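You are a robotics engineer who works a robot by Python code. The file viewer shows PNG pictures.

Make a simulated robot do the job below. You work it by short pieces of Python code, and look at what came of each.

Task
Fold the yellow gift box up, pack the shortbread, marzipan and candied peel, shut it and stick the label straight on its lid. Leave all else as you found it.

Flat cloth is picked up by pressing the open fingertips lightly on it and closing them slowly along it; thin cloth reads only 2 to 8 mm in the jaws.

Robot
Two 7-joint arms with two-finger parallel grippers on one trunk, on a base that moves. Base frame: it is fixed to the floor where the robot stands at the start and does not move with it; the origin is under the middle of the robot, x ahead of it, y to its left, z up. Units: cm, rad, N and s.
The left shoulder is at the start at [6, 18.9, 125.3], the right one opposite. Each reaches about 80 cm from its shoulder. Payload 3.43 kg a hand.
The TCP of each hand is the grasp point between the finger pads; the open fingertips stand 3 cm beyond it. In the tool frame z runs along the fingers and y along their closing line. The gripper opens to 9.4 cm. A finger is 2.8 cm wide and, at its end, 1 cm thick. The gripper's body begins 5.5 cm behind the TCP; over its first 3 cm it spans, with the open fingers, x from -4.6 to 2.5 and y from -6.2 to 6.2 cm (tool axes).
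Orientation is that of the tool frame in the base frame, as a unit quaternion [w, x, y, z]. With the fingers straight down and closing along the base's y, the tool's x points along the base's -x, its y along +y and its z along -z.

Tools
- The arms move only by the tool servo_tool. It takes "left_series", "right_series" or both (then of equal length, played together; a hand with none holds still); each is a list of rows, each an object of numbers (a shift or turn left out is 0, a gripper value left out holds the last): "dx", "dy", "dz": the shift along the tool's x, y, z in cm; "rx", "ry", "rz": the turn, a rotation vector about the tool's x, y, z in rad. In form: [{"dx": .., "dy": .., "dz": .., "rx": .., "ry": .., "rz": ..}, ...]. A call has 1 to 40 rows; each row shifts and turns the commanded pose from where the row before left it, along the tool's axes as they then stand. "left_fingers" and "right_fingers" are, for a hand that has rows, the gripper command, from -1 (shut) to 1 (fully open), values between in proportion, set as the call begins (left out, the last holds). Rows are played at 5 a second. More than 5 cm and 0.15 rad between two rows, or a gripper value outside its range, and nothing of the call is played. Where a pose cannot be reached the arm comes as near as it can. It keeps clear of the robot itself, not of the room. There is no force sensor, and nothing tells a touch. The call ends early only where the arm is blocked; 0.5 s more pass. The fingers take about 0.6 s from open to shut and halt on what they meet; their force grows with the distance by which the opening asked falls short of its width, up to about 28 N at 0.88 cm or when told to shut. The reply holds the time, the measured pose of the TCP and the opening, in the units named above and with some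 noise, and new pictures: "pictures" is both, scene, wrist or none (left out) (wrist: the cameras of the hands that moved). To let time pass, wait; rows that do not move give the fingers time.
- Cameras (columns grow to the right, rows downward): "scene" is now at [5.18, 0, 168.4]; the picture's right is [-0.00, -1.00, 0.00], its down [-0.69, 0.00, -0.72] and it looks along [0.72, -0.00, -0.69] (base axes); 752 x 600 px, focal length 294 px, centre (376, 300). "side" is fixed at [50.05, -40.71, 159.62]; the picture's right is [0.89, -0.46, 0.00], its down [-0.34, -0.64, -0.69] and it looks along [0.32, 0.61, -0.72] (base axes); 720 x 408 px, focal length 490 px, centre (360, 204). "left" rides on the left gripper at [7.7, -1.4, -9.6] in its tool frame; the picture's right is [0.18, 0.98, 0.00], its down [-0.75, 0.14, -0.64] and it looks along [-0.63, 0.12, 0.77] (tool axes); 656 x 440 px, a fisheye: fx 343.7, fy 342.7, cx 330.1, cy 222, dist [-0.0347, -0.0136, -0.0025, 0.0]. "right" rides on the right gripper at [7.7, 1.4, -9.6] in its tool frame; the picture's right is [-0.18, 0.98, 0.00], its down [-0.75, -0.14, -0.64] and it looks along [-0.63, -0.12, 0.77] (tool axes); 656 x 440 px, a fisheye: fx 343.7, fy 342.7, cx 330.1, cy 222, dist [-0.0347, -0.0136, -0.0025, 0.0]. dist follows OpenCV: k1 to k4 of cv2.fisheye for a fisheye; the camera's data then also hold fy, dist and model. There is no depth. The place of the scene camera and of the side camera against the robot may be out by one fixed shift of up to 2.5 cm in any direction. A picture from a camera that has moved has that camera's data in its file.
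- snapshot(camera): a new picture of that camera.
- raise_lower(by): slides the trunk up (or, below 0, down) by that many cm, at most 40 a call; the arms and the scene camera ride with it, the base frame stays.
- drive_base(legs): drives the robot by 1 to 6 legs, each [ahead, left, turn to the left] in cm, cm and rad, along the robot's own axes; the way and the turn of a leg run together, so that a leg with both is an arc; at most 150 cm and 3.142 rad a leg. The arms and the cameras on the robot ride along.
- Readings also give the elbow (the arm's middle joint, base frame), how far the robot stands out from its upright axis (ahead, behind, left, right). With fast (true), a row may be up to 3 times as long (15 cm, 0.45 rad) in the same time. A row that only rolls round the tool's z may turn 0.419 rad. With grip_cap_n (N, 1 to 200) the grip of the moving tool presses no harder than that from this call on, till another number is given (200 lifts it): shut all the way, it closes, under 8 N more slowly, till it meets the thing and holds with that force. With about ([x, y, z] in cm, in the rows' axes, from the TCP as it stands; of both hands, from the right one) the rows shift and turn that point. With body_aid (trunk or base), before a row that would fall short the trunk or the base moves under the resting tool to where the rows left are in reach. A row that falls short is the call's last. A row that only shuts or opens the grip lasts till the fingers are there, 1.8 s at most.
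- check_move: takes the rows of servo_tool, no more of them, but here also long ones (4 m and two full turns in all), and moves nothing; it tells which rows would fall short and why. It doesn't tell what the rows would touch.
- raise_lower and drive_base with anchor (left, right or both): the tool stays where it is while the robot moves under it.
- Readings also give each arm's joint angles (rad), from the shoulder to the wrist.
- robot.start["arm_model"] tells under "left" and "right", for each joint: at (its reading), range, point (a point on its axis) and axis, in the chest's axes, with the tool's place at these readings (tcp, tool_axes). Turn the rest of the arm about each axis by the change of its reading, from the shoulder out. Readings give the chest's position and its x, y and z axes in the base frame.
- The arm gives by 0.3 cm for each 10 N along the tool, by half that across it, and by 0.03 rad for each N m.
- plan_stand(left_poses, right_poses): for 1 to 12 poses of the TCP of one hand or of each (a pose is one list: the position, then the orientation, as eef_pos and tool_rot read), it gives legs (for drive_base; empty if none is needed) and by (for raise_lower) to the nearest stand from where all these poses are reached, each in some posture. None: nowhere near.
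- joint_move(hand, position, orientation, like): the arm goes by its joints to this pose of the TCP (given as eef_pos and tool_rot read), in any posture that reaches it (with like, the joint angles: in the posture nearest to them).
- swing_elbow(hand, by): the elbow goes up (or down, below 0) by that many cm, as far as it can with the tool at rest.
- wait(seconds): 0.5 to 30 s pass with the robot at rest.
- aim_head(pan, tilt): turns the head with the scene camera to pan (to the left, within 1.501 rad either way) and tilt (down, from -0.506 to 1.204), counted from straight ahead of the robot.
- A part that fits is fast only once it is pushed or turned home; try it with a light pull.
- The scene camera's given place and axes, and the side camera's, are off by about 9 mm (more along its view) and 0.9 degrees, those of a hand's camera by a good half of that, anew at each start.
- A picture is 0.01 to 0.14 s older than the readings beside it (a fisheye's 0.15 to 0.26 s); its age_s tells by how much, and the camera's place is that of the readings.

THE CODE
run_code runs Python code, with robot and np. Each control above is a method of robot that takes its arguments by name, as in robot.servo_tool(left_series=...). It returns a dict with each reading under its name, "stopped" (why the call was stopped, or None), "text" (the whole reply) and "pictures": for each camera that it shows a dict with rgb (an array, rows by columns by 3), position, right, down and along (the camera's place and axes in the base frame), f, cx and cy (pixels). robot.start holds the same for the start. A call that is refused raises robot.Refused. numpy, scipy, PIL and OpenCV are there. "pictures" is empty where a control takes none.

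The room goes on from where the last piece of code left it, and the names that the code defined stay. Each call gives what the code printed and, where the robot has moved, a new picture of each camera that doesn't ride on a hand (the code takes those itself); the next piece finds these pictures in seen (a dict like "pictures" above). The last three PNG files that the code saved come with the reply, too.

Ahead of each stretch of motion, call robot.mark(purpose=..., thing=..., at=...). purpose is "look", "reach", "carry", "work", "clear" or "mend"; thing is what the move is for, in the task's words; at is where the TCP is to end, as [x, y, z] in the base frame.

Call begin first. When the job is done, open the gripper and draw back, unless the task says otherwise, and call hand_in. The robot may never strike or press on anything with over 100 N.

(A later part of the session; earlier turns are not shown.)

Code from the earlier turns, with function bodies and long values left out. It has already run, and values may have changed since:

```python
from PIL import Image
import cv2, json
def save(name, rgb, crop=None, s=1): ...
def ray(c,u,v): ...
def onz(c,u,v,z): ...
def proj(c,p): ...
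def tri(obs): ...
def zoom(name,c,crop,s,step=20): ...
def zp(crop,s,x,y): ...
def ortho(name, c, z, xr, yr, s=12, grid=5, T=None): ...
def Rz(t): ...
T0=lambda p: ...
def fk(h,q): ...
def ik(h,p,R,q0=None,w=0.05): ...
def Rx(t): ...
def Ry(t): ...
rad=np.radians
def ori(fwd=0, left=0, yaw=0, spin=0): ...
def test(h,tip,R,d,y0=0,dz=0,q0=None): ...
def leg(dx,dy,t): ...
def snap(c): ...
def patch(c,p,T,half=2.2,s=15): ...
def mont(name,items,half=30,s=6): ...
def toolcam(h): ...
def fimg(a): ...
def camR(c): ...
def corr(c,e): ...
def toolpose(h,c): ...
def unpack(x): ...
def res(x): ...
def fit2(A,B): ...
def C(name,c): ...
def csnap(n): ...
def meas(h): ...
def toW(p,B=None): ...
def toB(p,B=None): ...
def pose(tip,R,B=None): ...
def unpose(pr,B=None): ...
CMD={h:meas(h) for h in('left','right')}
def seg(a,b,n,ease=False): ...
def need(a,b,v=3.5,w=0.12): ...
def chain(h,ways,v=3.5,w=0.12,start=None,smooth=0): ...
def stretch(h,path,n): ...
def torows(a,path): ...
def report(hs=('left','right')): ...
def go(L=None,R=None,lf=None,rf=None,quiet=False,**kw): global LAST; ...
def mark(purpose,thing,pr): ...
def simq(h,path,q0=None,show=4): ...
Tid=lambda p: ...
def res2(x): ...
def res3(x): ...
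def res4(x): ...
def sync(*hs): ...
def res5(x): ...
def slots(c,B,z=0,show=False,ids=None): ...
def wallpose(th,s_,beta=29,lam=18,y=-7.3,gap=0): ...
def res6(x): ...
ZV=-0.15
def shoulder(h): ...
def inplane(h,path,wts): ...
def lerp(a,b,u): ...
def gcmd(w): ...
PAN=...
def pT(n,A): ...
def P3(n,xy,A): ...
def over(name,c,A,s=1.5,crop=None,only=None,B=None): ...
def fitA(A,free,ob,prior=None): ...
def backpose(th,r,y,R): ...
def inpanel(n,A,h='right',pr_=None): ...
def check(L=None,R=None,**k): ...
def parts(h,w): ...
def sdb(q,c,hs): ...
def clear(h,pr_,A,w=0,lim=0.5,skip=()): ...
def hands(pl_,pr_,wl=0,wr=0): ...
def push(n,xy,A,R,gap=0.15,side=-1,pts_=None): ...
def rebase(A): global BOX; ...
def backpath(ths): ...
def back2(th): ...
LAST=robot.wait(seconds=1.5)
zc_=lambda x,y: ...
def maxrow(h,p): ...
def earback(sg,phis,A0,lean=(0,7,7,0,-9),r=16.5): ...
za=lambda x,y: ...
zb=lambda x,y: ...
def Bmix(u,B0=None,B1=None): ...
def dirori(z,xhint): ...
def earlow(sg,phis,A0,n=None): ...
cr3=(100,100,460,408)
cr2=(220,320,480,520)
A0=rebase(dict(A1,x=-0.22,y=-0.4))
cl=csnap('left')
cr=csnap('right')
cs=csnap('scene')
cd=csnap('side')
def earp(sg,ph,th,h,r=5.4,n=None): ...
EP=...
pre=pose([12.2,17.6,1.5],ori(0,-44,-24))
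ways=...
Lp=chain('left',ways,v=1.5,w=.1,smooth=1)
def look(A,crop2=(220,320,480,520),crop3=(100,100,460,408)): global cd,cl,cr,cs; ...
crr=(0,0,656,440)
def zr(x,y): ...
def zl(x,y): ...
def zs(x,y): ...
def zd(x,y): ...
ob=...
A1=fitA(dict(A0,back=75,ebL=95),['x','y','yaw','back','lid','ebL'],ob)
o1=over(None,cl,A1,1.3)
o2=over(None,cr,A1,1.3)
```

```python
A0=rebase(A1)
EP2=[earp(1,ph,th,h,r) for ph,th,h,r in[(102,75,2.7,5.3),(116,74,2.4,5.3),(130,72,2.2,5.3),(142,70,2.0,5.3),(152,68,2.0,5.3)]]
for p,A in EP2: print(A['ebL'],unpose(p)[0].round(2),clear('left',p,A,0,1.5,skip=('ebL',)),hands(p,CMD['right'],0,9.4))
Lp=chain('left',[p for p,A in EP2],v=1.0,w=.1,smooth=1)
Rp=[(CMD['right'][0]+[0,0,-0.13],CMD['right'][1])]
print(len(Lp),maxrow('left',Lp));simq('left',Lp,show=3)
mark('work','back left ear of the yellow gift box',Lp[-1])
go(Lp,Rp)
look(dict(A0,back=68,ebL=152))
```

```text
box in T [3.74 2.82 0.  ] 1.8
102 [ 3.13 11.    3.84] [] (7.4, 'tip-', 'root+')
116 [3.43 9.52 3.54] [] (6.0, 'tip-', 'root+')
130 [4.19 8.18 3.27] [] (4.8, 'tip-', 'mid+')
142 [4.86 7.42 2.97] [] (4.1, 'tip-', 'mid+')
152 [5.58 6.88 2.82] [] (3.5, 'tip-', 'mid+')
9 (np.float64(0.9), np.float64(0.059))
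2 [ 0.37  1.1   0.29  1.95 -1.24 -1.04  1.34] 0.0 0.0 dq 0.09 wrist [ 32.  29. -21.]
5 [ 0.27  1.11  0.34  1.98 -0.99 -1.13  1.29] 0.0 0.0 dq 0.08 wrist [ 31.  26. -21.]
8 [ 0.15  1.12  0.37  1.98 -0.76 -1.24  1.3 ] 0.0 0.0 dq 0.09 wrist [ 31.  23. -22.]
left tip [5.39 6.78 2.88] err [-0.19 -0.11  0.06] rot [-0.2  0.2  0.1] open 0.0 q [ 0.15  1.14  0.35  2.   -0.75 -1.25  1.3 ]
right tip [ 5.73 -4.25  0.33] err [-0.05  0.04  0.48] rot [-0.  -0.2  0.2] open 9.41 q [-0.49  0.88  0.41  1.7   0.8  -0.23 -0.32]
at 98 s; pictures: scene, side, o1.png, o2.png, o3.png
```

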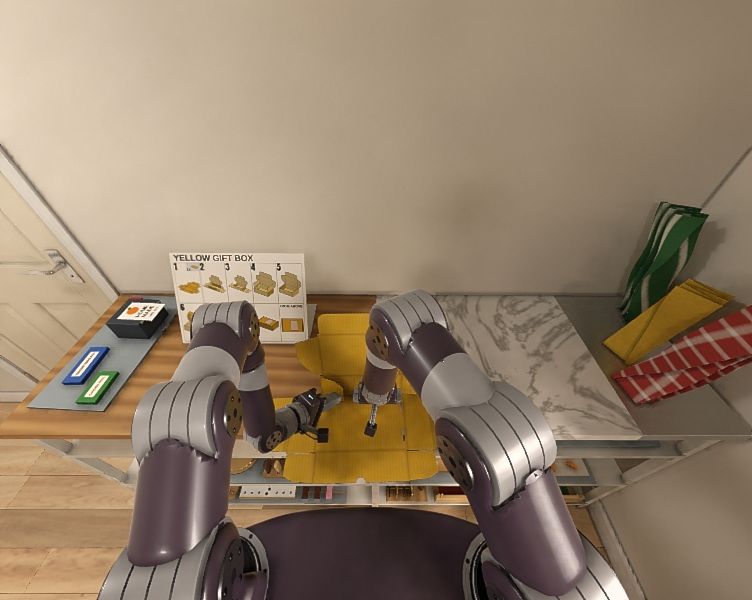

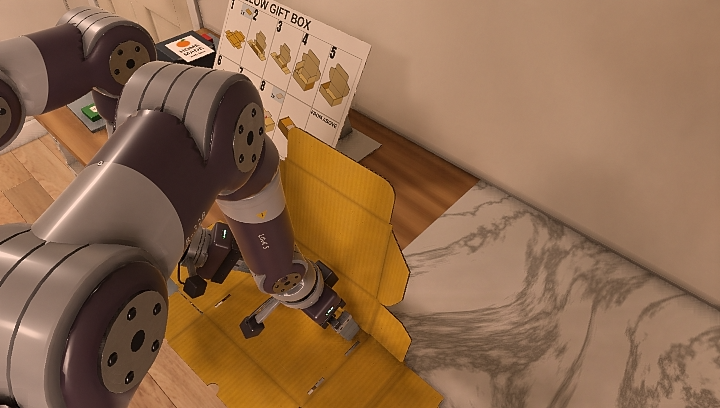

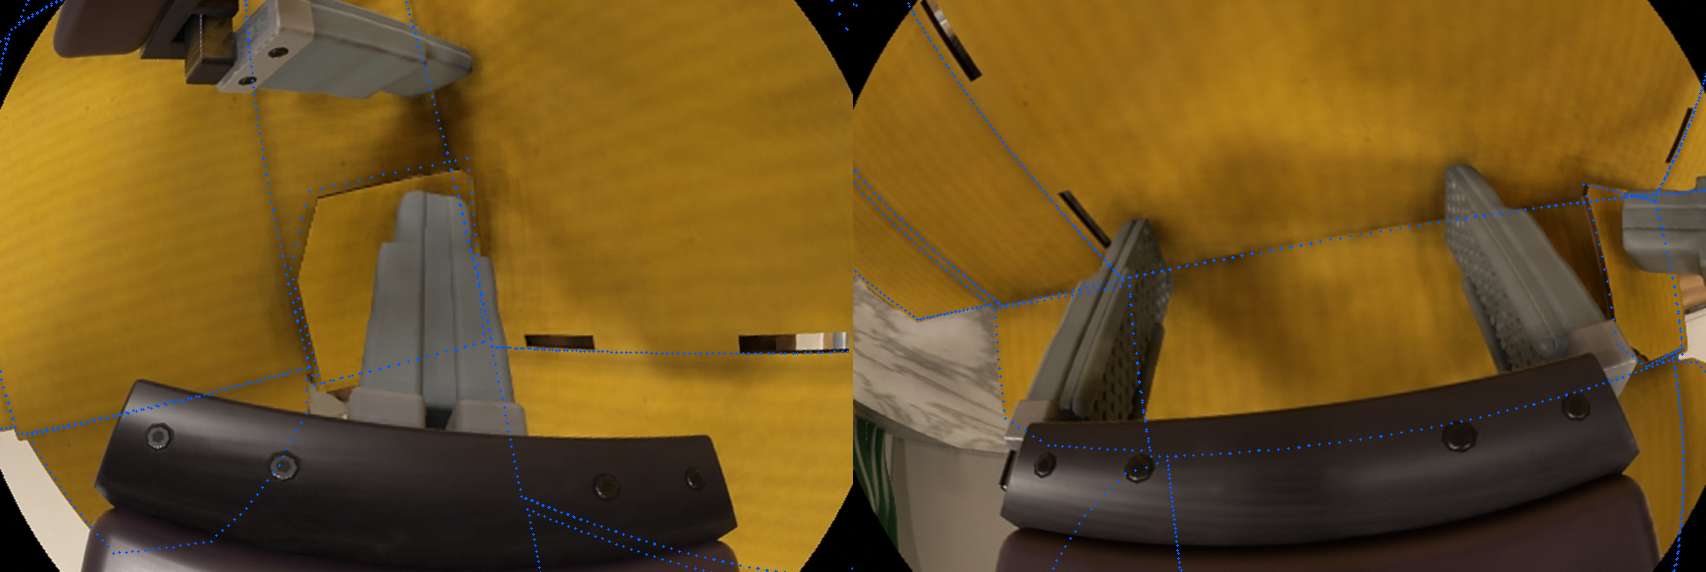

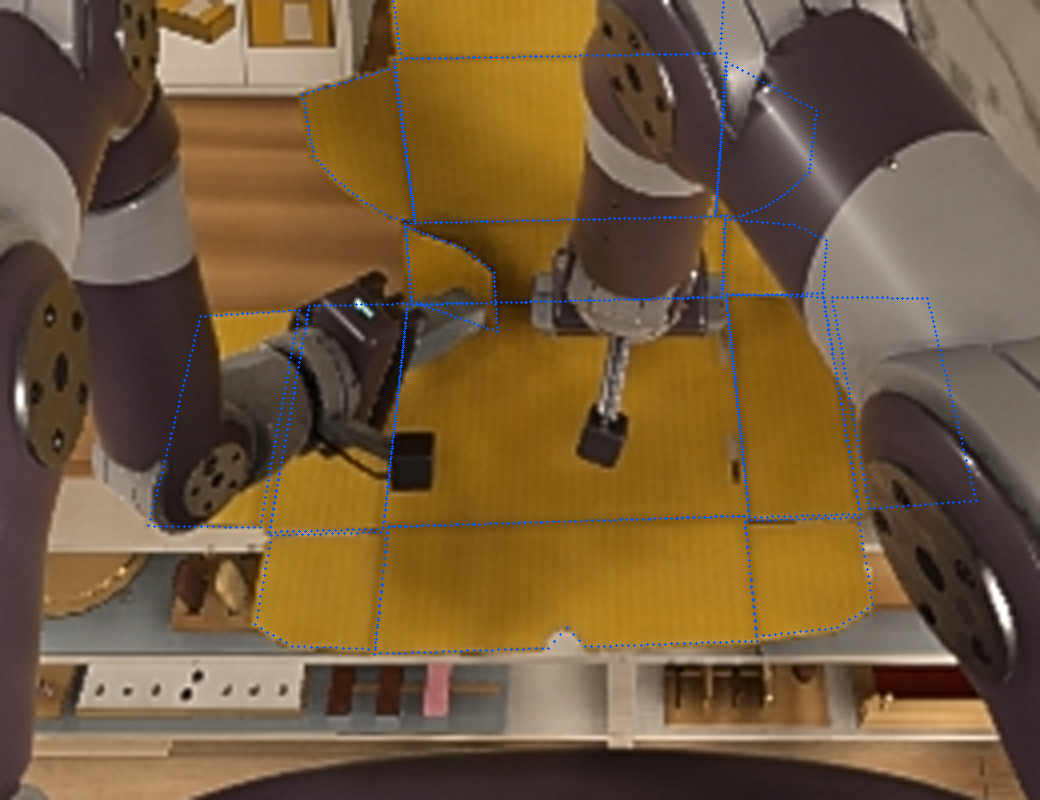

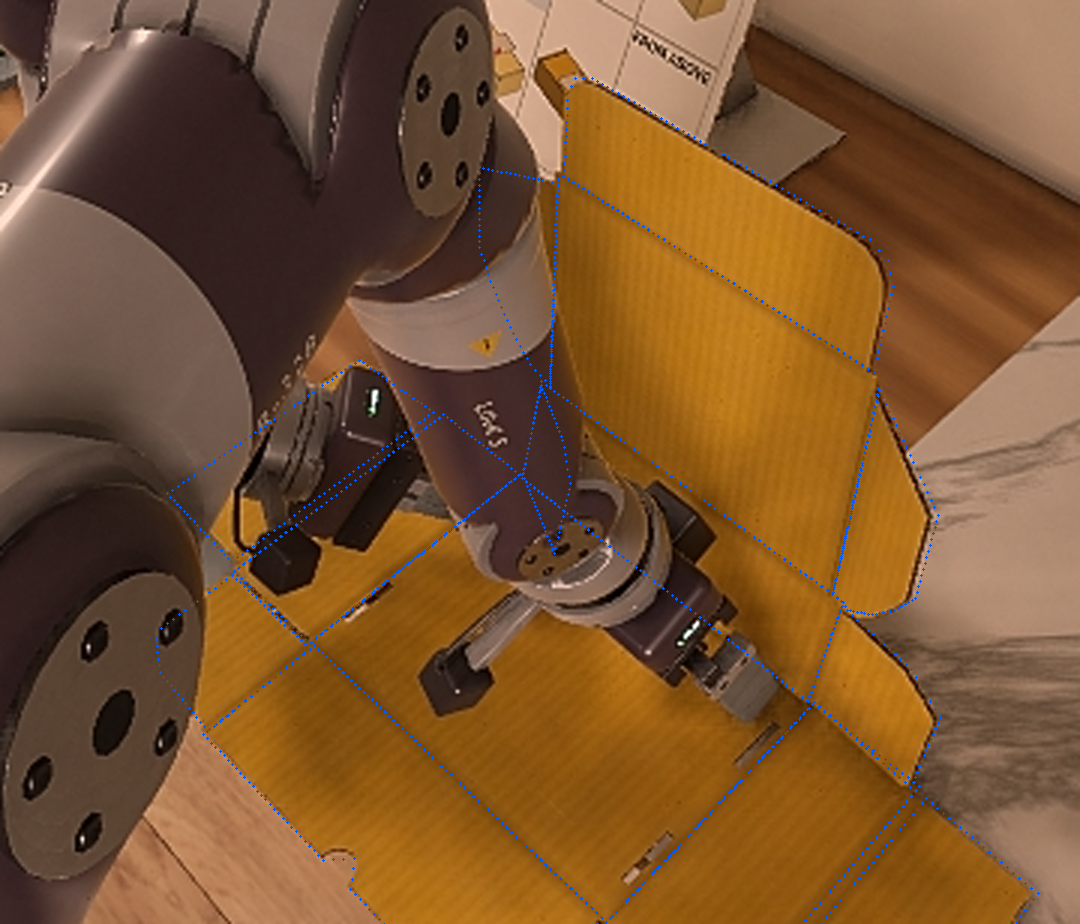

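```python
RH=ori(12,0,12);HOLD=np.array([2.2,-3.0,0.0])
PRh=pose(HOLD+[0,0,0.27],RH)
Af=dict(A0,back=66,ebL=78)
def fwall(th,y=3.0,beta=46,lam=-24,s_=2.2,r=5.3):
    R=ori(beta,lam)
    if th<=90-beta+1e-6:
        b=rad(beta);t=rad(th);n=np.array([np.cos(b),0,np.sin(b)])
        Ed=np.array([-7.6,y,ZV])+7.05*np.array([-np.cos(t),0,np.sin(t)])+0.1*np.array([-np.sin(t),0,-np.cos(t)])
        return pose(Ed-1.35*n+s_*R[:,2]/np.cos(rad(lam)),R)
    return push('front',(-7.6-r,y-1),dict(Af,front=th),R)
FW=[(th,fwall(th,r=r)) for th,r in[(0,0),(12,0),(25,0),(38,0),(55,3.9),(70,4.3),(85,4.7),(100,5.1),(115,5.3),(130,5.3),(142,5.3)]]
for th,p in FW: print(th,unpose(p)[0].round(2),clear('left',p,dict(Af,front=th),0,0.5),clear('right',PRh,dict(Af,front=th),9.4,1.5,skip=('base',)),hands(p,PRh,0,9.4),inpanel('front',dict(Af,front=th),'left',p)[[3,4,1,2]].tolist())
wl=pose([-8,6,4.5],ori(44,-26))
Lp=chain('left',[earp(1,135,71,2.2,5.5)[0]+(1,),earp(1,116,72,2.5,5.8)[0]+(1,),earp(1,97,72,2.8,6.3)[0]+(1,),pose([0.2,13.6,4.2],ori(6,-52,24))+(1,),pose([-3.5,13,4.6],ori(20,-44,16)),wl],v=2.6,w=.125,smooth=1)
Rp=[CMD['right']]*4+chain('right',[pose([5.6,-4.2,1.0],ori(19,0,-1))+(2,),pose(HOLD+[0,0,1.0],RH)],v=1.5,w=.08,smooth=0)
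print(len(Lp),len(Rp),maxrow('left',Lp),maxrow('right',Rp));simq('left',Lp,show=2);simq('right',Rp)
print(hands(wl,PRh,0,9.4));print(check(L=Lp,R=Rp))
```

```text
0 [-14.01   2.02  -2.75] ['tip+/front 0.2', 'mid+/front 0.0', 'tip-/front 0.1', 'mid-/front 0.0'] [] (7.8, 'body', 'cam') [[-13.4, 1.1, -1.4], [-12.8, 2.9, -1.9], [-15.2, 1.1, -3.3], [-14.6, 2.9, -3.8]]
12 [-13.87   2.02  -1.28] ['tip+/front 0.2', 'mid+/front 0.0', 'tip-/front 0.1', 'mid-/front 0.0'] [] (7.4, 'body', 'cam') [[-13.2, 1.1, -1.1], [-12.5, 2.9, -1.5], [-14.5, 1.1, -3.3], [-13.8, 2.9, -3.7]]
25 [-13.39   2.02   0.24] ['tip+/front 0.2', 'mid+/front 0.0', 'tip-/front 0.1', 'mid-/front 0.0'] [] (6.7, 'body', 'cam') [[-13.0, 1.1, -0.7], [-12.2, 2.9, -1.0], [-13.8, 1.1, -3.2], [-13.0, 2.9, -3.5]]
38 [-12.57   2.02   1.61] ['tip+/front 0.2', 'mid+/front 0.0', 'tip-/front 0.1', 'mid-/front 0.0'] [] (5.8, 'body', 'cam') [[-12.9, 1.1, -0.3], [-12.1, 2.9, -0.4], [-13.1, 1.1, -2.9], [-12.3, 2.9, -3.0]]
55 [-11.04   2.     2.2 ] ['tip+/front 0.2', 'mid+/front 0.4', 'tip-/front 0.2'] [] (4.4, 'body', 'cam') [[-12.1, 1.1, -0.3], [-11.3, 2.9, -0.1], [-11.7, 1.1, -2.8], [-10.9, 2.9, -2.7]]
70 [-10.41   2.     3.4 ] ['tip+/front 0.2', 'tip-/front 0.3'] [] (3.9, 'body', 'cam') [[-12.8, 1.1, -0.4], [-12.1, 2.9, -0.1], [-11.7, 1.1, -2.8], [-11.0, 2.9, -2.4]]
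85 [-9.3   2.    4.42] ['tip+/front 0.2', 'tip-/front 0.4'] [] (3.4, 'body', 'cam') [[-13.5, 1.1, -0.6], [-12.8, 2.9, -0.0], [-11.8, 1.1, -2.5], [-11.1, 2.9, -2.0]]
100 [-7.78  2.    5.06] ['tip+/front 0.2', 'tip-/front 0.5'] [] (3.3, 'body', 'cam') [[-14.0, 1.1, -0.7], [-13.6, 2.9, -0.0], [-11.8, 1.1, -2.1], [-11.4, 2.9, -1.5]]
115 [-6.09  2.    4.99] ['tip+/front 0.2', 'tip-/front 0.5'] [] (2.7, 'body', 'cam') [[-14.3, 1.1, -0.8], [-14.0, 2.9, 0.0], [-11.8, 1.1, -1.6], [-11.5, 2.9, -0.8]]
130 [-4.56  2.    4.22] ['tip+/front 0.2'] ['mid+/front 1.5'] (1.9, 'tip+', 'mid+') [[-14.2, 1.1, -0.8], [-14.2, 2.9, 0.0], [-11.6, 1.1, -1.0], [-11.6, 2.9, -0.2]]
142 [-3.78  2.    3.56] ['tip+/front 0.2'] ['mid+/front 0.7'] (1.3, 'tip+', 'mid+') [[-14.1, 1.1, -1.2], [-14.2, 2.9, -0.4], [-11.6, 1.1, -0.8], [-11.7, 2.9, 0.0]]
12 10 (np.float64(2.36), np.float64(0.118)) (np.float64(0.8), np.float64(0.064))
1 [ 0.33  1.1   0.28  2.   -1.14 -1.07  1.3 ] 0.0 0.0 dq 0.21 wrist [ 32.  28. -20.]
3 [ 0.47  1.05  0.27  2.03 -1.35 -0.95  1.18] 0.0 0.0 dq 0.12 wrist [ 31.  31. -19.]
5 [ 0.48  0.96  0.38  2.12 -1.19 -0.93  0.81] 0.0 0.0 dq 0.18 wrist [ 27.  30. -17.]
7 [ 0.41  0.9   0.52  2.19 -0.94 -1.04  0.44] 0.0 0.0 dq 0.18 wrist [ 24.  27. -17.]
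9 [ 0.23  0.89  0.67  2.22 -0.67 -1.29  0.16] 0.0 0.0 dq 0.14 wrist [ 20.  22. -17.]
11 [-0.09  0.91  0.81  2.21 -0.36 -1.59  0.09] 0.0 0.0 dq 0.18 wrist [ 17.  18. -18.]
3 [-0.49  0.9   0.4   1.68  0.82 -0.22 -0.34] 0.0 0.0 dq 0.00 wrist [ 38.  -2. -15.]
7 [-0.49  0.88  0.33  1.77  0.83 -0.13 -0.48] 0.0 0.0 dq 0.04 wrist [ 38.  -2. -14.]
9 [-0.5   0.91  0.26  1.82  0.82 -0.07 -0.57] 0.0 0.0 dq 0.05 wrist [ 38.  -2. -13.]
(5.6, 'tip-', 'body')
left hand would fall short: row 11, 12 (row 11: the arm would meet the robot's body; short by 1.3 cm and 0.07 rad; the last pose is in reach with the trunk moved by 10.0 cm; with body_aid the robot looks for a place from which the rows are in reach)
left hand would fall short: row 11, 12 (row 11: the arm would meet the robot's body; short by 1.3 cm and 0.07 rad; the last pose is in reach with the trunk moved by 10.0 cm; with body_aid the robot looks for a place from which the rows are in reach)
at 98 s; pictures: scene, side
```

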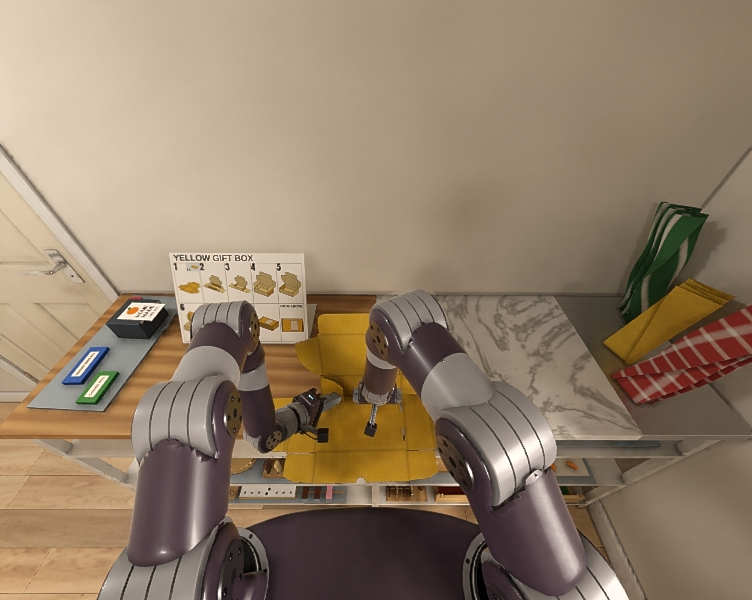

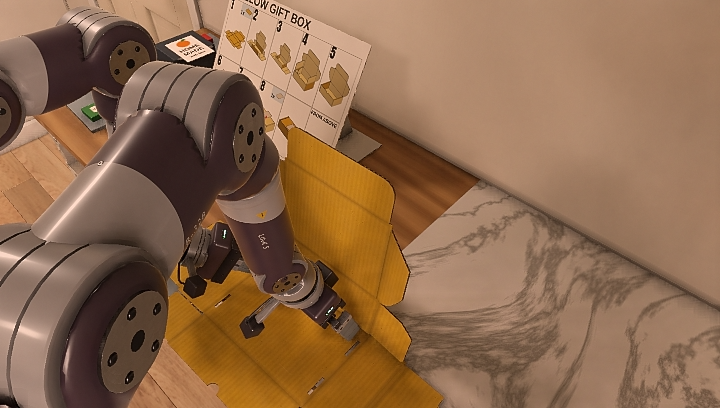

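```python
HD=np.array([np.cos(0.335),np.sin(0.335),0])
def shf(path,back,up=0): return [(p+back*HD-[0,0,up],R) for p,R in path]
RH=ori(17,0,10);HOLD=np.array([2.6,-3.0,0.0]);PRh=pose(HOLD+[0,0,0.4],RH)
for th,p in FW[4:]: print(th,clear('right',PRh,dict(Af,front=th),9.4,1.5,skip=('base',)),hands(p,PRh,0,9.4))
prehook=pose([-16.6,2.2,-0.6],ori(46,-24));prehook2=pose([-16.0,2.0,-2.6],ori(46,-24))
Lb=Lp[:6]
for D,U in[(10,0),(12,0),(11,5)]:
    pl_=chain('left',shf([pose([-17,5,2.5],ori(42,-26)),prehook,prehook2]+[p for th,p in FW],D,U),start=Lb[-1])
    print(D,U,len(pl_));simq('left',Lb+pl_,show=8);print(check(L=Lb+pl_))
    pr_=chain('right',[pose(HOLD+[0,0,1.0],RH)]+shf([pose(HOLD+[0,0,1.0],RH)],D,U),v=1.5)
    simq('right',pr_,show=3)
```

```text
55 [] (3.6, 'body', 'cam')
70 [] (3.5, 'body', 'cam')
85 [] (3.3, 'mid-', 'cam')
100 [] (3.0, 'mid-', 'cam')
115 [] (2.5, 'body', 'cam')
130 [] (1.8, 'body', 'wrist')
142 ['mid+/front 0.9'] (1.4, 'body', 'wrist')
10 0 19
7 [ 0.31  0.93  0.55  2.18 -0.83 -1.11  0.4 ] 0.0 0.0 dq 0.19 wrist [ 24.  25. -18.]
15 [-0.39  1.1   0.71  1.97 -0.1  -1.51  0.3 ] 0.0 0.0 dq 0.05 wrist [ 20.  13. -24.]
23 [-0.23  0.91  0.51  2.01 -0.24 -1.16  0.29] 0.0 0.0 dq 0.05 wrist [ 30.  13. -18.]
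24 [-0.23  0.94  0.5   1.97 -0.25 -1.14  0.29] 0.0 0.0 dq 0.03 wrist [ 30.  13. -19.]
left hand would fall short: row 11, 12, 13 (row 11: the arm would meet the robot's body; short by 1.7 cm and 0.087 rad; another posture of the arm reaches the last pose; with body_aid the robot looks for a place from which the rows are in reach)
left hand would fall short: row 11, 12, 13 (row 11: the arm would meet the robot's body; short by 1.7 cm and 0.087 rad; another posture of the arm reaches the last pose; with body_aid the robot looks for a place from which the rows are in reach)
2 [-0.51  0.76  0.54  1.69  0.56 -0.16 -0.27] 0.0 0.0 dq 0.09 wrist [ 36.  -2. -14.]
5 [-0.46  0.97  0.21  1.74  0.8  -0.1  -0.56] 0.0 0.0 dq 0.14 wrist [ 40.  -2. -14.]
8 [-0.41  1.23 -0.2   1.79  2.11 -0.07 -1.92] 0.0 0.0 dq 0.70 wrist [ 45.  -2. -14.]
9 [-0.4   1.25 -0.22  1.73  2.55 -0.1  -2.37] 0.0 0.0 dq 0.45 wrist [ 46.  -2. -14.]
12 0 19
7 [ 0.29  0.93  0.53  2.16 -0.83 -1.1   0.43] 0.0 0.0 dq 0.17 wrist [ 25.  25. -18.]
15 [-0.35  1.09  0.66  1.95 -0.13 -1.44  0.28] 0.0 0.0 dq 0.05 wrist [ 22.  13. -24.]
23 [-0.22  0.92  0.47  1.97 -0.26 -1.09  0.3 ] 0.0 0.0 dq 0.05 wrist [ 32.  13. -18.]
24 [-0.21  0.95  0.46  1.93 -0.27 -1.08  0.3 ] 0.0 0.0 dq 0.04 wrist [ 32.  13. -19.]
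every row is in reach
every row is in reach
2 [-0.51  0.76  0.54  1.69  0.56 -0.16 -0.27] 0.0 0.0 dq 0.09 wrist [ 36.  -2. -14.]
5 [-0.45  0.99  0.19  1.75  0.82 -0.1  -0.58] 0.0 0.0 dq 0.15 wrist [ 41.  -2. -14.]
7 [-0.42  1.2  -0.17  1.82  1.59 -0.06 -1.39] 0.0 0.0 dq 0.57 wrist [ 44.  -2. -14.]
8 [-0.41  1.24 -0.21  1.77  2.27 -0.07 -2.08] 0.0 0.0 dq 0.69 wrist [ 45.  -2. -14.]
10 [-0.38  1.29 -0.23  1.64  2.82 -0.15 -2.65] 0.0 0.0 dq 0.19 wrist [ 48.  -2. -14.]
11 5 19
7 [ 0.3   1.    0.54  2.11 -0.82 -1.12  0.4 ] 0.0 0.0 dq 0.18 wrist [ 24.  25. -20.]
15 [-0.37  1.28  0.66  1.8  -0.12 -1.47  0.29] 0.0 0.0 dq 0.05 wrist [ 21.  13. -29.]
23 [-0.22  1.09  0.5   1.85 -0.25 -1.16  0.28] 0.0 0.0 dq 0.05 wrist [ 31.  13. -23.]
24 [-0.22  1.11  0.49  1.81 -0.26 -1.14  0.29] 0.0 0.0 dq 0.04 wrist [ 31.  13. -24.]
every row is in reach
every row is in reach
2 [-0.51  0.76  0.54  1.69  0.56 -0.16 -0.27] 0.0 0.0 dq 0.09 wrist [ 36.  -2. -14.]
5 [-0.46  0.95  0.35  1.65  0.68 -0.12 -0.44] 0.0 0.0 dq 0.08 wrist [ 40.  -2. -15.]
8 [-0.42  1.23 -0.04  1.7   1.04 -0.07 -0.83] 0.0 0.0 dq 0.20 wrist [ 43.  -2. -17.]
10 [-0.4   1.37 -0.21  1.65  2.08 -0.06 -1.89] 0.0 0.0 dq 0.61 wrist [ 46.  -2. -18.]
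11 [-0.39  1.41 -0.22  1.59  2.5  -0.09 -2.32] 0.0 0.0 dq 0.43 wrist [ 47.  -2. -19.]
at 98 s; pictures: scene, side
```

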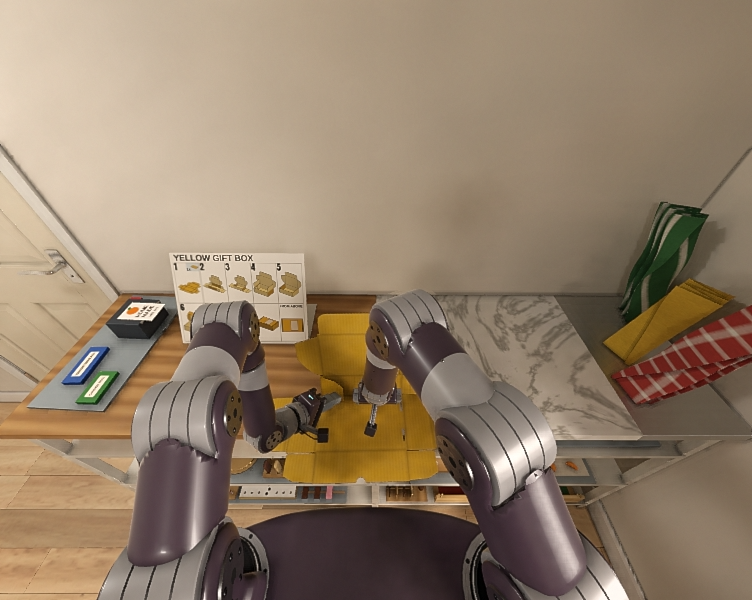

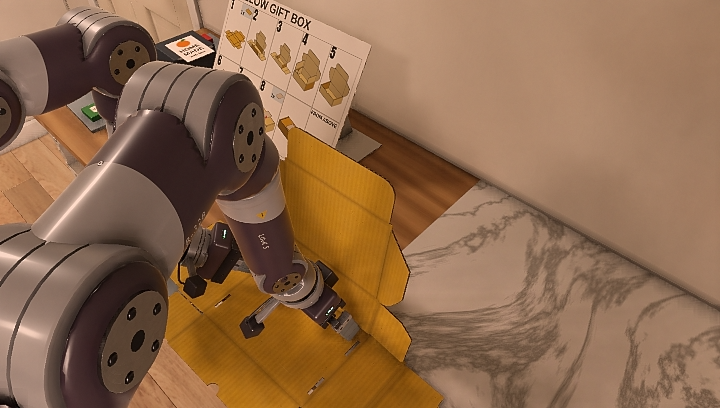

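```python
import io,contextlib
def quiet(f,*a,**k):
    s=io.StringIO()
    with contextlib.redirect_stdout(s): r=f(*a,**k)
    return r
print([ (j['range']) for j in robot.start['arm_model']['right']['joints']] if isinstance(robot.start['arm_model']['right'],dict) and 'joints' in robot.start['arm_model']['right'] else robot.start['arm_model']['right'])
for D,U in[(6,10),(8,8),(8,12),(10,8),(9,10),(7,15)]:
    pl_=chain('left',shf([pose([-17,5,2.5],ori(42,-26)),prehook,prehook2]+[p for th,p in FW],D,U),start=Lb[-1])
    ql=quiet(simq,'left',Lb+pl_[:9]);c_=quiet(check,L=Lb+pl_)
    pr_=chain('right',[pose(HOLD+[0,0,1.0],RH)]+shf([pose(HOLD+[0,0,1.0],RH)],D,U),v=1.5)
    print(D,U,ql.round(2),str(c_)[:110],quiet(simq,'right',pr_).round(2))
```

```text
{'at': [-0.30177, 0.34348, 0.49009, 2.09317, -0.00052, 0.2145, 0.30194], 'range': [[-2.25147, 2.25147], [-0.31416, 2.70526], [-0.45379, 1.65806], [0.03491, 2.56563], [-2.86234, 2.86234], [-2.00713, 0.95993], [-3.00197, 3.00197]], 'point': [[5.84, -18.89, -9.95], [5.83, -18.9, 0.05], [10.92, -17.31, 15.0], [24.35, -13.12, 23.13], [29.36, -11.57, 15.42], [33.13, -10.4, -2.55], [33.14, -10.4, -9.55]], 'axis': [[0.0013, 0.0001, -1.0], [-0.2971, 0.9548, -0.0003], [-0.2971, 0.9548, -0.0003], [-0.2971, 0.9548, -0.0003], [0.2048, 0.0634, -0.9767], [-0.2976, 0.9547, -0.0004], [0.0017, 0.0001, -1.0]], 'slides': [False, False, False, False, False, False, False], 'tcp': [33.16, -10.4, -23.05], 'tool_axes': [[-1.0, -0.0002, -0.0017], [-0.0002, 1.0, 0.0001], [0.0017, 0.0001, -1.0]]}
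6 10 [-0.63  1.55  0.72  1.6   0.08 -1.61  0.45] every row is in reach [-0.44  1.25  0.31  1.38  0.67 -0.11 -0.45]
8 8 [-0.45  1.45  0.68  1.66 -0.05 -1.53  0.33] every row is in reach [-0.42  1.35  0.    1.54  0.95 -0.07 -0.75]
8 12 [-0.53  1.61  0.66  1.53  0.01 -1.54  0.38] every row is in reach [-0.42  1.46  0.03  1.41  0.89 -0.08 -0.69]
10 8 [-0.39  1.44  0.64  1.65 -0.1  -1.47  0.3 ] every row is in reach [-0.4   1.48 -0.2   1.56  1.9  -0.06 -1.72]
9 10 [-0.42  1.52  0.64  1.58 -0.08 -1.48  0.32] every row is in reach [-0.41  1.49 -0.14  1.52  1.22 -0.06 -1.03]
7 15 [-0.57  1.73  0.63  1.42  0.04 -1.52  0.41] every row is in reach [-0.43  1.49  0.15  1.28  0.76 -0.09 -0.55]
at 98 s; pictures: scene, side
```

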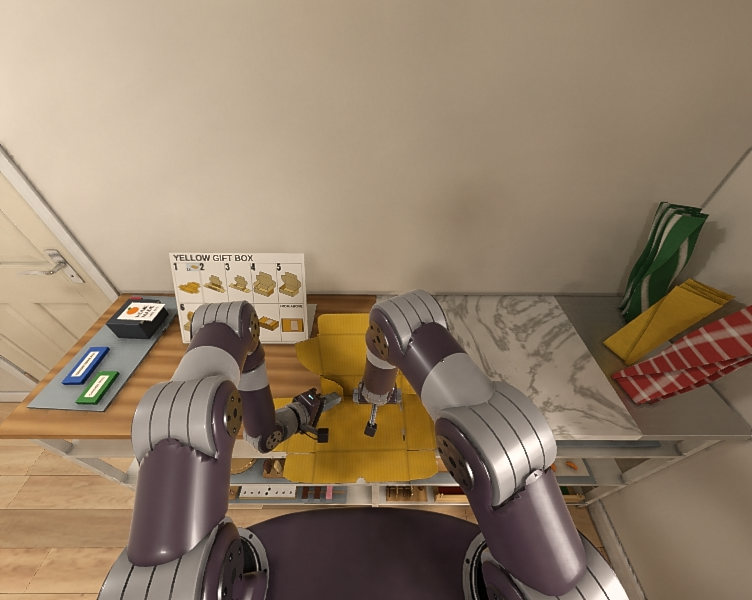

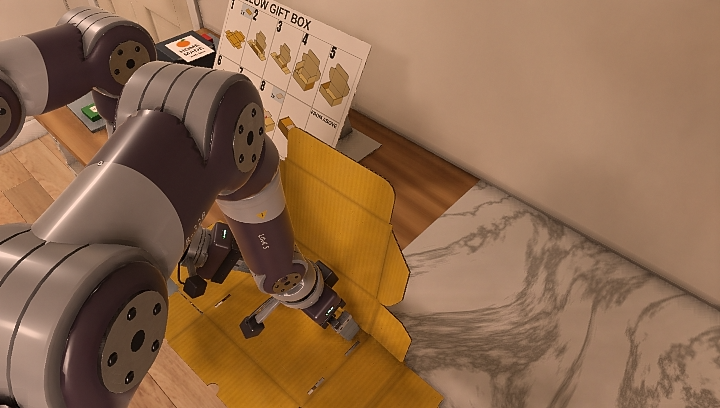

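```python
for D,U in[(0,10),(0,14),(0,18),(2,12),(4,10),(4,13),(5,10)]:
    pl_=chain('left',shf([pose([-17,5,2.5],ori(42,-26)),prehook,prehook2]+[p for th,p in FW],D,U),start=Lb[-1])
    ql=quiet(simq,'left',Lb+pl_[:9]);c_=quiet(check,L=Lb+pl_)
    pr_=chain('right',[pose(HOLD+[0,0,1.0],RH)]+shf([pose(HOLD+[0,0,1.0],RH)],D,U),v=1.5)
    print(D,U,ql.round(2),str(c_)[:130],quiet(simq,'right',pr_).round(2))
print({k:LAST[k] for k in LAST if 'stand' in k or 'chest' in k or 'trunk' in k or 'base' in k})
```

```text
0 10 [-1.28  1.51  0.86  1.64  0.56 -1.58  0.93] left hand would fall short: row 13, 14, 15 (row 13: the arm would meet the robot's body; short by 0.5 cm and 0.017 rad; another po [-0.51  1.04  0.65  1.38  0.4  -0.22 -0.1 ]
0 14 [-1.28  1.66  0.79  1.5   0.56 -1.54  0.9 ] left hand would fall short: row 14, 15 (row 14: the arm would meet the robot's body; short by 2.1 cm and 0.035 rad; another postur [-0.51  1.18  0.63  1.26  0.38 -0.23 -0.09]
0 18 [-1.09  1.77  0.75  1.44  0.4  -1.6   0.79] left hand would fall short: row 14, 15, 16 (row 14: the arm would meet the robot's body; short by 0.4 cm and 0.017 rad; another po [-0.51  1.34  0.59  1.14  0.39 -0.23 -0.1 ]
2 12 [-1.    1.58  0.79  1.59  0.37 -1.64  0.72] left hand would fall short: row 15, 16 (row 15: the arm would meet the robot's body; short by 1.7 cm and 0.035 rad; another postur [-0.48  1.15  0.57  1.29  0.44 -0.18 -0.17]
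4 10 [-0.76  1.56  0.76  1.59  0.19 -1.64  0.54] every row is in reach [-0.46  1.15  0.47  1.35  0.54 -0.14 -0.3 ]
4 13 [-0.76  1.67  0.71  1.49  0.19 -1.6   0.53] every row is in reach [-0.46  1.25  0.47  1.26  0.53 -0.14 -0.28]
5 10 [-0.69  1.56  0.74  1.6   0.13 -1.63  0.49] every row is in reach [-0.45  1.19  0.4   1.36  0.6  -0.12 -0.37]
{'trunk travel left (down, up)': [-82.9, 16.1], 'stands out': [47.4, 26.2, 28.6, 27.7], 'chest position': [21.32, -15.91, 125.77], 'chest axes': [[0.9441, 0.3295, -0.001], [-0.3295, 0.9441, -0.0008], [0.0007, 0.0011, 1.0]]}
at 98 s; pictures: scene, side
```

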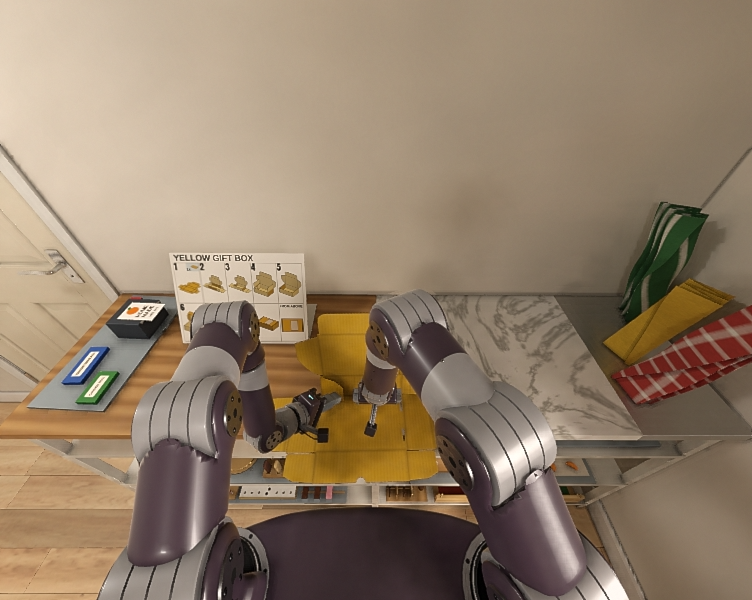

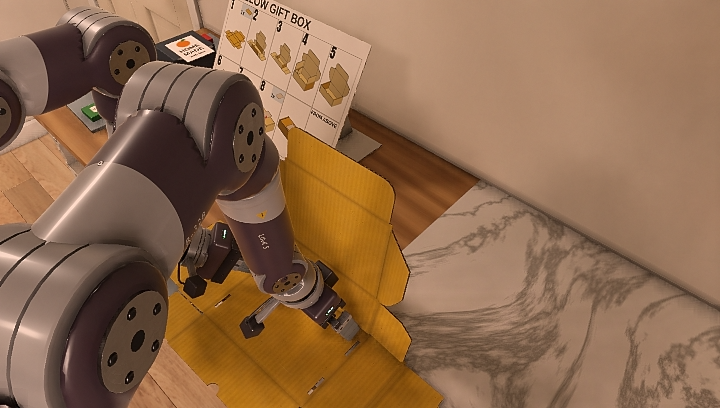

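```python
for beta,lam,y,U in[(44,-36,3.5,10),(42,-40,3.5,8),(42,-40,3.5,12),(40,-45,4,5),(40,-45,4,0),(44,-50,4,0)]:
    R=ori(beta,lam);F_=[fwall(th,y=y,beta=beta,lam=lam,s_=2.0,r=r) for th,r in[(0,0),(12,0),(25,0),(38,0),(55,3.9),(70,4.3),(85,4.7),(100,5.1),(115,5.3),(130,5.3),(142,5.3)]]
    t0=unpose(F_[0])[0]
    ways=[pose([-13,t0[1]+5,3.5],ori(beta-8,lam-4)),pose([-17,t0[1]+1,0.6],R),pose(t0+[-2.2,0,0.3],R)]+F_
    pl_=chain('left',shf(ways,0,U),start=Lb[-1])
    ql=quiet(simq,'left',Lb+pl_[:9]);c_=quiet(check,L=Lb+pl_)
    print(beta,lam,U,t0.round(1),ql.round(2),str(c_)[:130],[clear('left',p,dict(Af,front=0),0,.3) for p in ways[:3]])
```

```text
44 -36 10 [-14.2   2.   -2.6] [-0.25  1.65  0.77  1.55 -0.42 -1.69  0.17] every row is in reach [[], [], []]
42 -40 8 [-14.3   1.8  -2.6] [-0.07  1.58  0.76  1.62 -0.63 -1.61  0.07] every row is in reach [[], [], []]
42 -40 12 [-14.3   1.8  -2.6] [-0.12  1.75  0.73  1.5  -0.59 -1.63  0.09] every row is in reach [[], [], []]
40 -45 5 [-14.4   2.   -2.6] [ 0.14  1.44  0.77  1.77 -0.85 -1.49 -0.03] every row is in reach [[], [], []]
40 -45 0 [-14.4   2.   -2.6] [ 0.14  1.25  0.83  1.93 -0.85 -1.51 -0.06] left hand would fall short: row 11, 12 (row 11: the arm would meet the robot's body; short by 1.1 cm and 0.017 rad; another postur [[], [], []]
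44 -50 0 [-14.2   1.6  -2.6] [ 0.25  1.37  0.79  1.82 -1.01 -1.47 -0.12] every row is in reach [[], [], []]
at 98 s; pictures: scene, side
```

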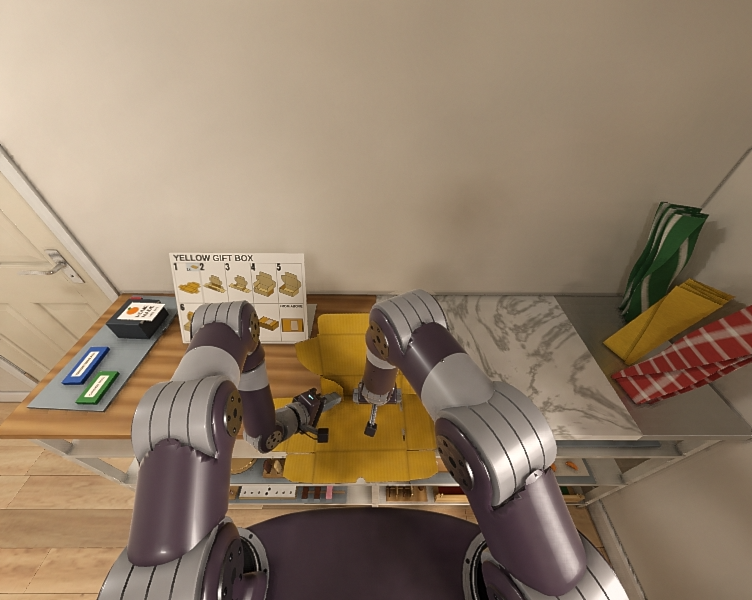

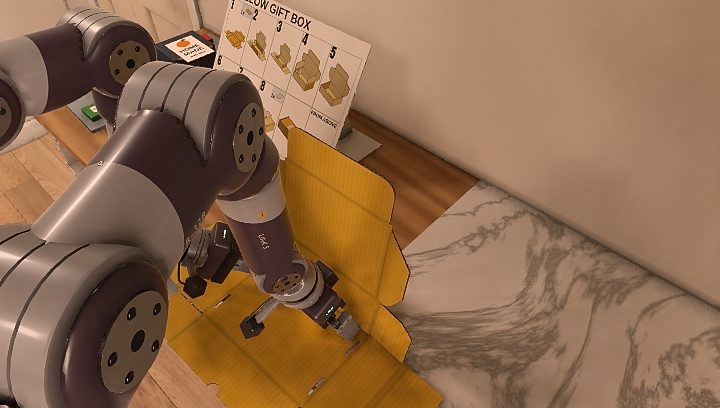

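```python
def dense(n,st=0.2):
    poly=np.array(PAN[n][2],float);lo=poly.min(0);hi=poly.max(0)
    G=np.stack(np.meshgrid(np.arange(lo[0],hi[0],st*1.5),np.arange(lo[1],hi[1],st*1.5)),-1).reshape(-1,2)
    cn=poly.astype(np.float32).reshape(-1,1,2)
    G=G[[cv2.pointPolygonTest(cn,(float(a),float(b)),False)>=0 for a,b in G]]
    pc=np.vstack([poly,poly[:1]])
    Ed=np.concatenate([np.linspace(pc[i],pc[i+1],max(2,int(np.linalg.norm(pc[i+1]-pc[i])/st*2))) for i in range(len(poly))])
    return np.vstack([G,Ed])
SAMP={n:dense(n) for n in PAN}
def zori(z,spin=0):
    # tool axis z (box frame); tool x as near to 'toward robot/below' as the ori(beta,lam) form, then spun
    z=np.array(z,float);z/=np.linalg.norm(z);return ori(np.degrees(np.arctan2(z[0],-z[2])),np.degrees(np.arcsin(z[1])),0,spin)
for beta,lam,spin in[(44,-50,0),(44,-50,-25),(44,-50,25),(44,-48,-40)]:
    R=ori(beta,lam,0,spin);print(beta,lam,spin,'y axis',R[:,1].round(2),'x',R[:,0].round(2))
    F_=[]
    for th,r in[(0,0),(20,0),(38,0),(55,3.9),(70,4.3),(85,4.7),(100,5.1),(115,5.3),(130,5.3),(142,5.3)]:
        t=unpose(fwall(th,y=4,beta=beta,lam=lam,s_=1.8,r=r))[0];p=pose(t,R);F_.append(p)
        print('  ',th,t.round(1),clear('left',p,dict(Af,front=th),0,0.7),hands(p,PRh,0,9.4))
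    t0=unpose(F_[0])[0]
    ways=[pose([-13,t0[1]+5,3.5],ori(beta-8,lam-4,0,spin*.7)),pose([-17,t0[1]+1,0.6],R),pose(t0+[-2.2,0,0.3],R)]+F_
    pl_=chain('left',ways,start=Lb[-1]);print(quiet(simq,'left',Lb+pl_[:9]).round(2),str(quiet(check,L=Lb+pl_))[:130])
```

```text
44 -50 0 y axis [ 0.53  0.64 -0.55] x [-0.72  0.   -0.69]
   0 [-14.4   1.9  -2.5] ['tip+/front 0.4', 'mid+/front 0.0', 'tip-/front 0.1', 'mid-/front 0.0', 'body/front 0.1', 'body/efL -0.3'] (9.4, 'body', 'cam')
   20 [-14.    1.9  -0.1] ['tip+/front 0.3', 'mid+/front 0.0', 'tip-/front 0.1', 'mid-/front 0.0', 'body/front 0.1', 'body/efL -0.2'] (7.8, 'mid-', 'cam')
   38 [-12.9   1.9   1.9] ['tip+/front 0.2', 'mid+/front 0.0', 'tip-/front 0.1', 'mid-/front 0.0', 'body/front 0.1', 'body/efL -0.2'] (5.9, 'tip-', 'cam')
   55 [-11.1   3.    2.2] ['tip+/front 0.1', 'mid+/front 0.2', 'root+/front 0.4', 'tip-/front 0.2', 'mid-/front 0.4', 'body/front 0.3', 'body/efL -0.9'] (6.2, 'tip-', 'cam')
   70 [-10.5   3.    3.4] ['tip+/front 0.1', 'mid+/front 0.4', 'tip-/front 0.4', 'body/efL -0.2'] (5.4, 'tip-', 'cam')
   85 [-9.5  3.   4.4] ['tip+/front 0.0', 'mid+/front 0.5', 'tip-/front 0.5', 'body/efL 0.6'] (4.9, 'tip-', 'cam')
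   100 [-8.   3.   5.1] ['tip+/front 0.1', 'mid+/front 0.7', 'tip-/front 0.6'] (4.3, 'tip+', 'body')
   115 [-6.4  3.   5.1] ['tip+/front 0.0', 'tip-/front 0.7'] (2.9, 'tip+', 'body')
   130 [-4.8  3.   4.4] ['tip+/front -0.0'] (2.2, 'tip+', 'mid+')
   142 [-3.9  3.   3.7] ['tip+/front 0.0'] (1.6, 'tip+', 'mid+')
[ 0.28  1.36  0.79  1.83 -1.03 -1.45 -0.14] every row is in reach
44 -50 -25 y axis [ 0.79  0.58 -0.21] x [-0.43  0.27 -0.86]
   0 [-14.4   1.9  -2.5] ['tip+/front 0.2', 'mid+/front -0.4', 'tip-/front 0.2', 'mid-/front 0.2', 'body/front 0.1', 'body/efL -0.2'] (10.3, 'mid-', 'cam')
   20 [-14.    1.9  -0.1] ['tip+/front 0.1', 'mid+/front -0.4', 'tip-/front 0.2', 'mid-/front 0.2', 'body/front 0.1', 'body/efL -0.1'] (8.0, 'tip-', 'cam')
   38 [-12.9   1.9   1.9] ['tip+/front -0.0', 'mid+/front -0.4', 'tip-/front 0.3', 'mid-/front 0.2', 'body/front 0.1', 'body/efL -0.1'] (6.0, 'tip-', 'cam')
   55 [-11.1   3.    2.2] ['tip+/front -0.1', 'mid+/front -0.2', 'root+/front 0.5', 'tip-/front 0.4', 'mid-/front 0.6', 'body/front 0.3', 'body/efL -0.7'] (6.1, 'tip-', 'cam')
   70 [-10.5   3.    3.4] ['tip+/front 0.1', 'mid+/front 0.1', 'tip-/front 0.7', 'body/efL 0.1'] (5.3, 'tip-', 'cam')
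   85 [-9.5  3.   4.4] ['tip+/front 0.1', 'mid+/front 0.5'] (4.7, 'tip-', 'cam')
   100 [-8.   3.   5.1] ['tip+/front 0.3'] (4.0, 'tip+', 'body')
   115 [-6.4  3.   5.1] ['tip+/front 0.3'] (2.7, 'tip+', 'body')
   130 [-4.8  3.   4.4] ['tip+/front -0.1', 'tip-/front 0.6'] (1.9, 'tip+', 'root+')
   142 [-3.9  3.   3.7] ['tip+/front -0.2', 'mid+/front 0.6', 'tip-/front 0.3'] (1.4, 'tip+', 'mid+')
[ 0.57  1.18  0.85  1.95 -1.22 -1.22 -0.58] every row is in reach
44 -50 25 y axis [ 0.18  0.58 -0.79] x [-0.88 -0.27 -0.4 ]
   0 [-14.4   1.9  -2.5] ['mid+/front 0.2', 'tip-/front 0.0', 'mid-/front -0.2', 'body/front 0.1', 'body/efL -0.7'] (9.2, 'body', 'cam')
   20 [-14.    1.9  -0.1] ['tip+/front 0.6', 'mid+/front 0.2', 'tip-/front 0.0', 'mid-/front -0.2', 'body/front 0.1', 'body/efL -0.7'] (7.8, 'mid-', 'cam')
   38 [-12.9   1.9   1.9] ['tip+/front 0.4', 'mid+/front 0.2', 'tip-/front -0.1', 'mid-/front -0.2', 'body/front 0.1', 'body/efL -0.8'] (6.1, 'tip-', 'cam')
   55 [-11.1   3.    2.2] ['tip+/front 0.3', 'mid+/front 0.4', 'tip-/front 0.0', 'mid-/front -0.0', 'body/front 0.3', 'body/efL -0.9'] (6.7, 'tip-', 'cam')
   70 [-10.5   3.    3.4] ['tip+/front 0.3', 'tip-/front 0.2', 'mid-/front 0.6', 'body/efL -0.2'] (5.9, 'tip-', 'cam')
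   85 [-9.5  3.   4.4] ['tip+/front 0.2', 'tip-/front 0.3', 'body/efL 0.2'] (5.3, 'tip-', 'cam')
   100 [-8.   3.   5.1] ['tip+/front 0.1', 'tip-/front 0.3', 'body/efL 0.4'] (4.1, 'tip-', 'body')
   115 [-6.4  3.   5.1] ['tip+/front -0.0', 'tip-/front 0.4'] (2.6, 'tip-', 'body')
   130 [-4.8  3.   4.4] ['tip+/front -0.2', 'mid+/front 0.6', 'tip-/front 0.3'] (2.0, 'tip-', 'root+')
   142 [-3.9  3.   3.7] ['tip+/front -0.1', 'tip-/front 0.6'] (1.6, 'tip-', 'mid+')
[ 0.27  1.32  0.73  1.97 -1.02 -1.47  0.28] every row is in reach
44 -48 -40 y axis [0.86 0.51 0.04] x [-0.22  0.43 -0.88]
   0 [-14.4   2.   -2.5] ['tip+/front 0.1', 'mid+/front -0.5', 'tip-/front 0.4', 'mid-/front 0.5', 'body/front 0.3', 'body/efL -0.2'] (10.4, 'mid+', 'cam')
   20 [-14.    2.   -0.1] ['tip+/front 0.0', 'mid+/front -0.5', 'tip-/front 0.4', 'mid-/front 0.5', 'body/front 0.4', 'body/efL -0.1'] (8.2, 'tip+', 'cam')
   38 [-12.9   2.    1.9] ['tip+/front -0.1', 'mid+/front -0.5', 'tip-/front 0.4', 'mid-/front 0.5', 'body/front 0.4', 'body/efL -0.0'] (6.3, 'tip+', 'cam')
   55 [-11.1   3.    2.2] ['tip+/front -0.1', 'mid+/front -0.2', 'tip-/front 0.6', 'body/front 0.4', 'body/efL -0.6'] (6.2, 'tip-', 'cam')
   70 [-10.5   3.    3.4] ['tip+/front 0.1', 'mid+/front 0.2', 'body/efL 0.2'] (5.3, 'tip-', 'cam')
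   85 [-9.5  3.   4.4] ['tip+/front 0.3', 'mid+/front 0.6'] (4.7, 'tip-', 'cam')
   100 [-8.   3.   5.1] ['tip+/front 0.4'] (4.0, 'tip+', 'body')
   115 [-6.3  3.   5.1] ['tip+/front 0.2'] (2.5, 'tip+', 'body')
   130 [-4.8  3.   4.4] ['tip+/front -0.1', 'mid+/front 0.7', 'tip-/front 0.3'] (1.9, 'tip+', 'root+')
   142 [-3.9  3.   3.7] ['tip+/front -0.2', 'mid+/front 0.7', 'tip-/front 0.1'] (1.4, 'tip+', 'mid+')
[ 0.61  1.05  0.73  2.03 -1.33 -1.09 -0.44] every row is in reach
at 98 s; pictures: scene, side
```

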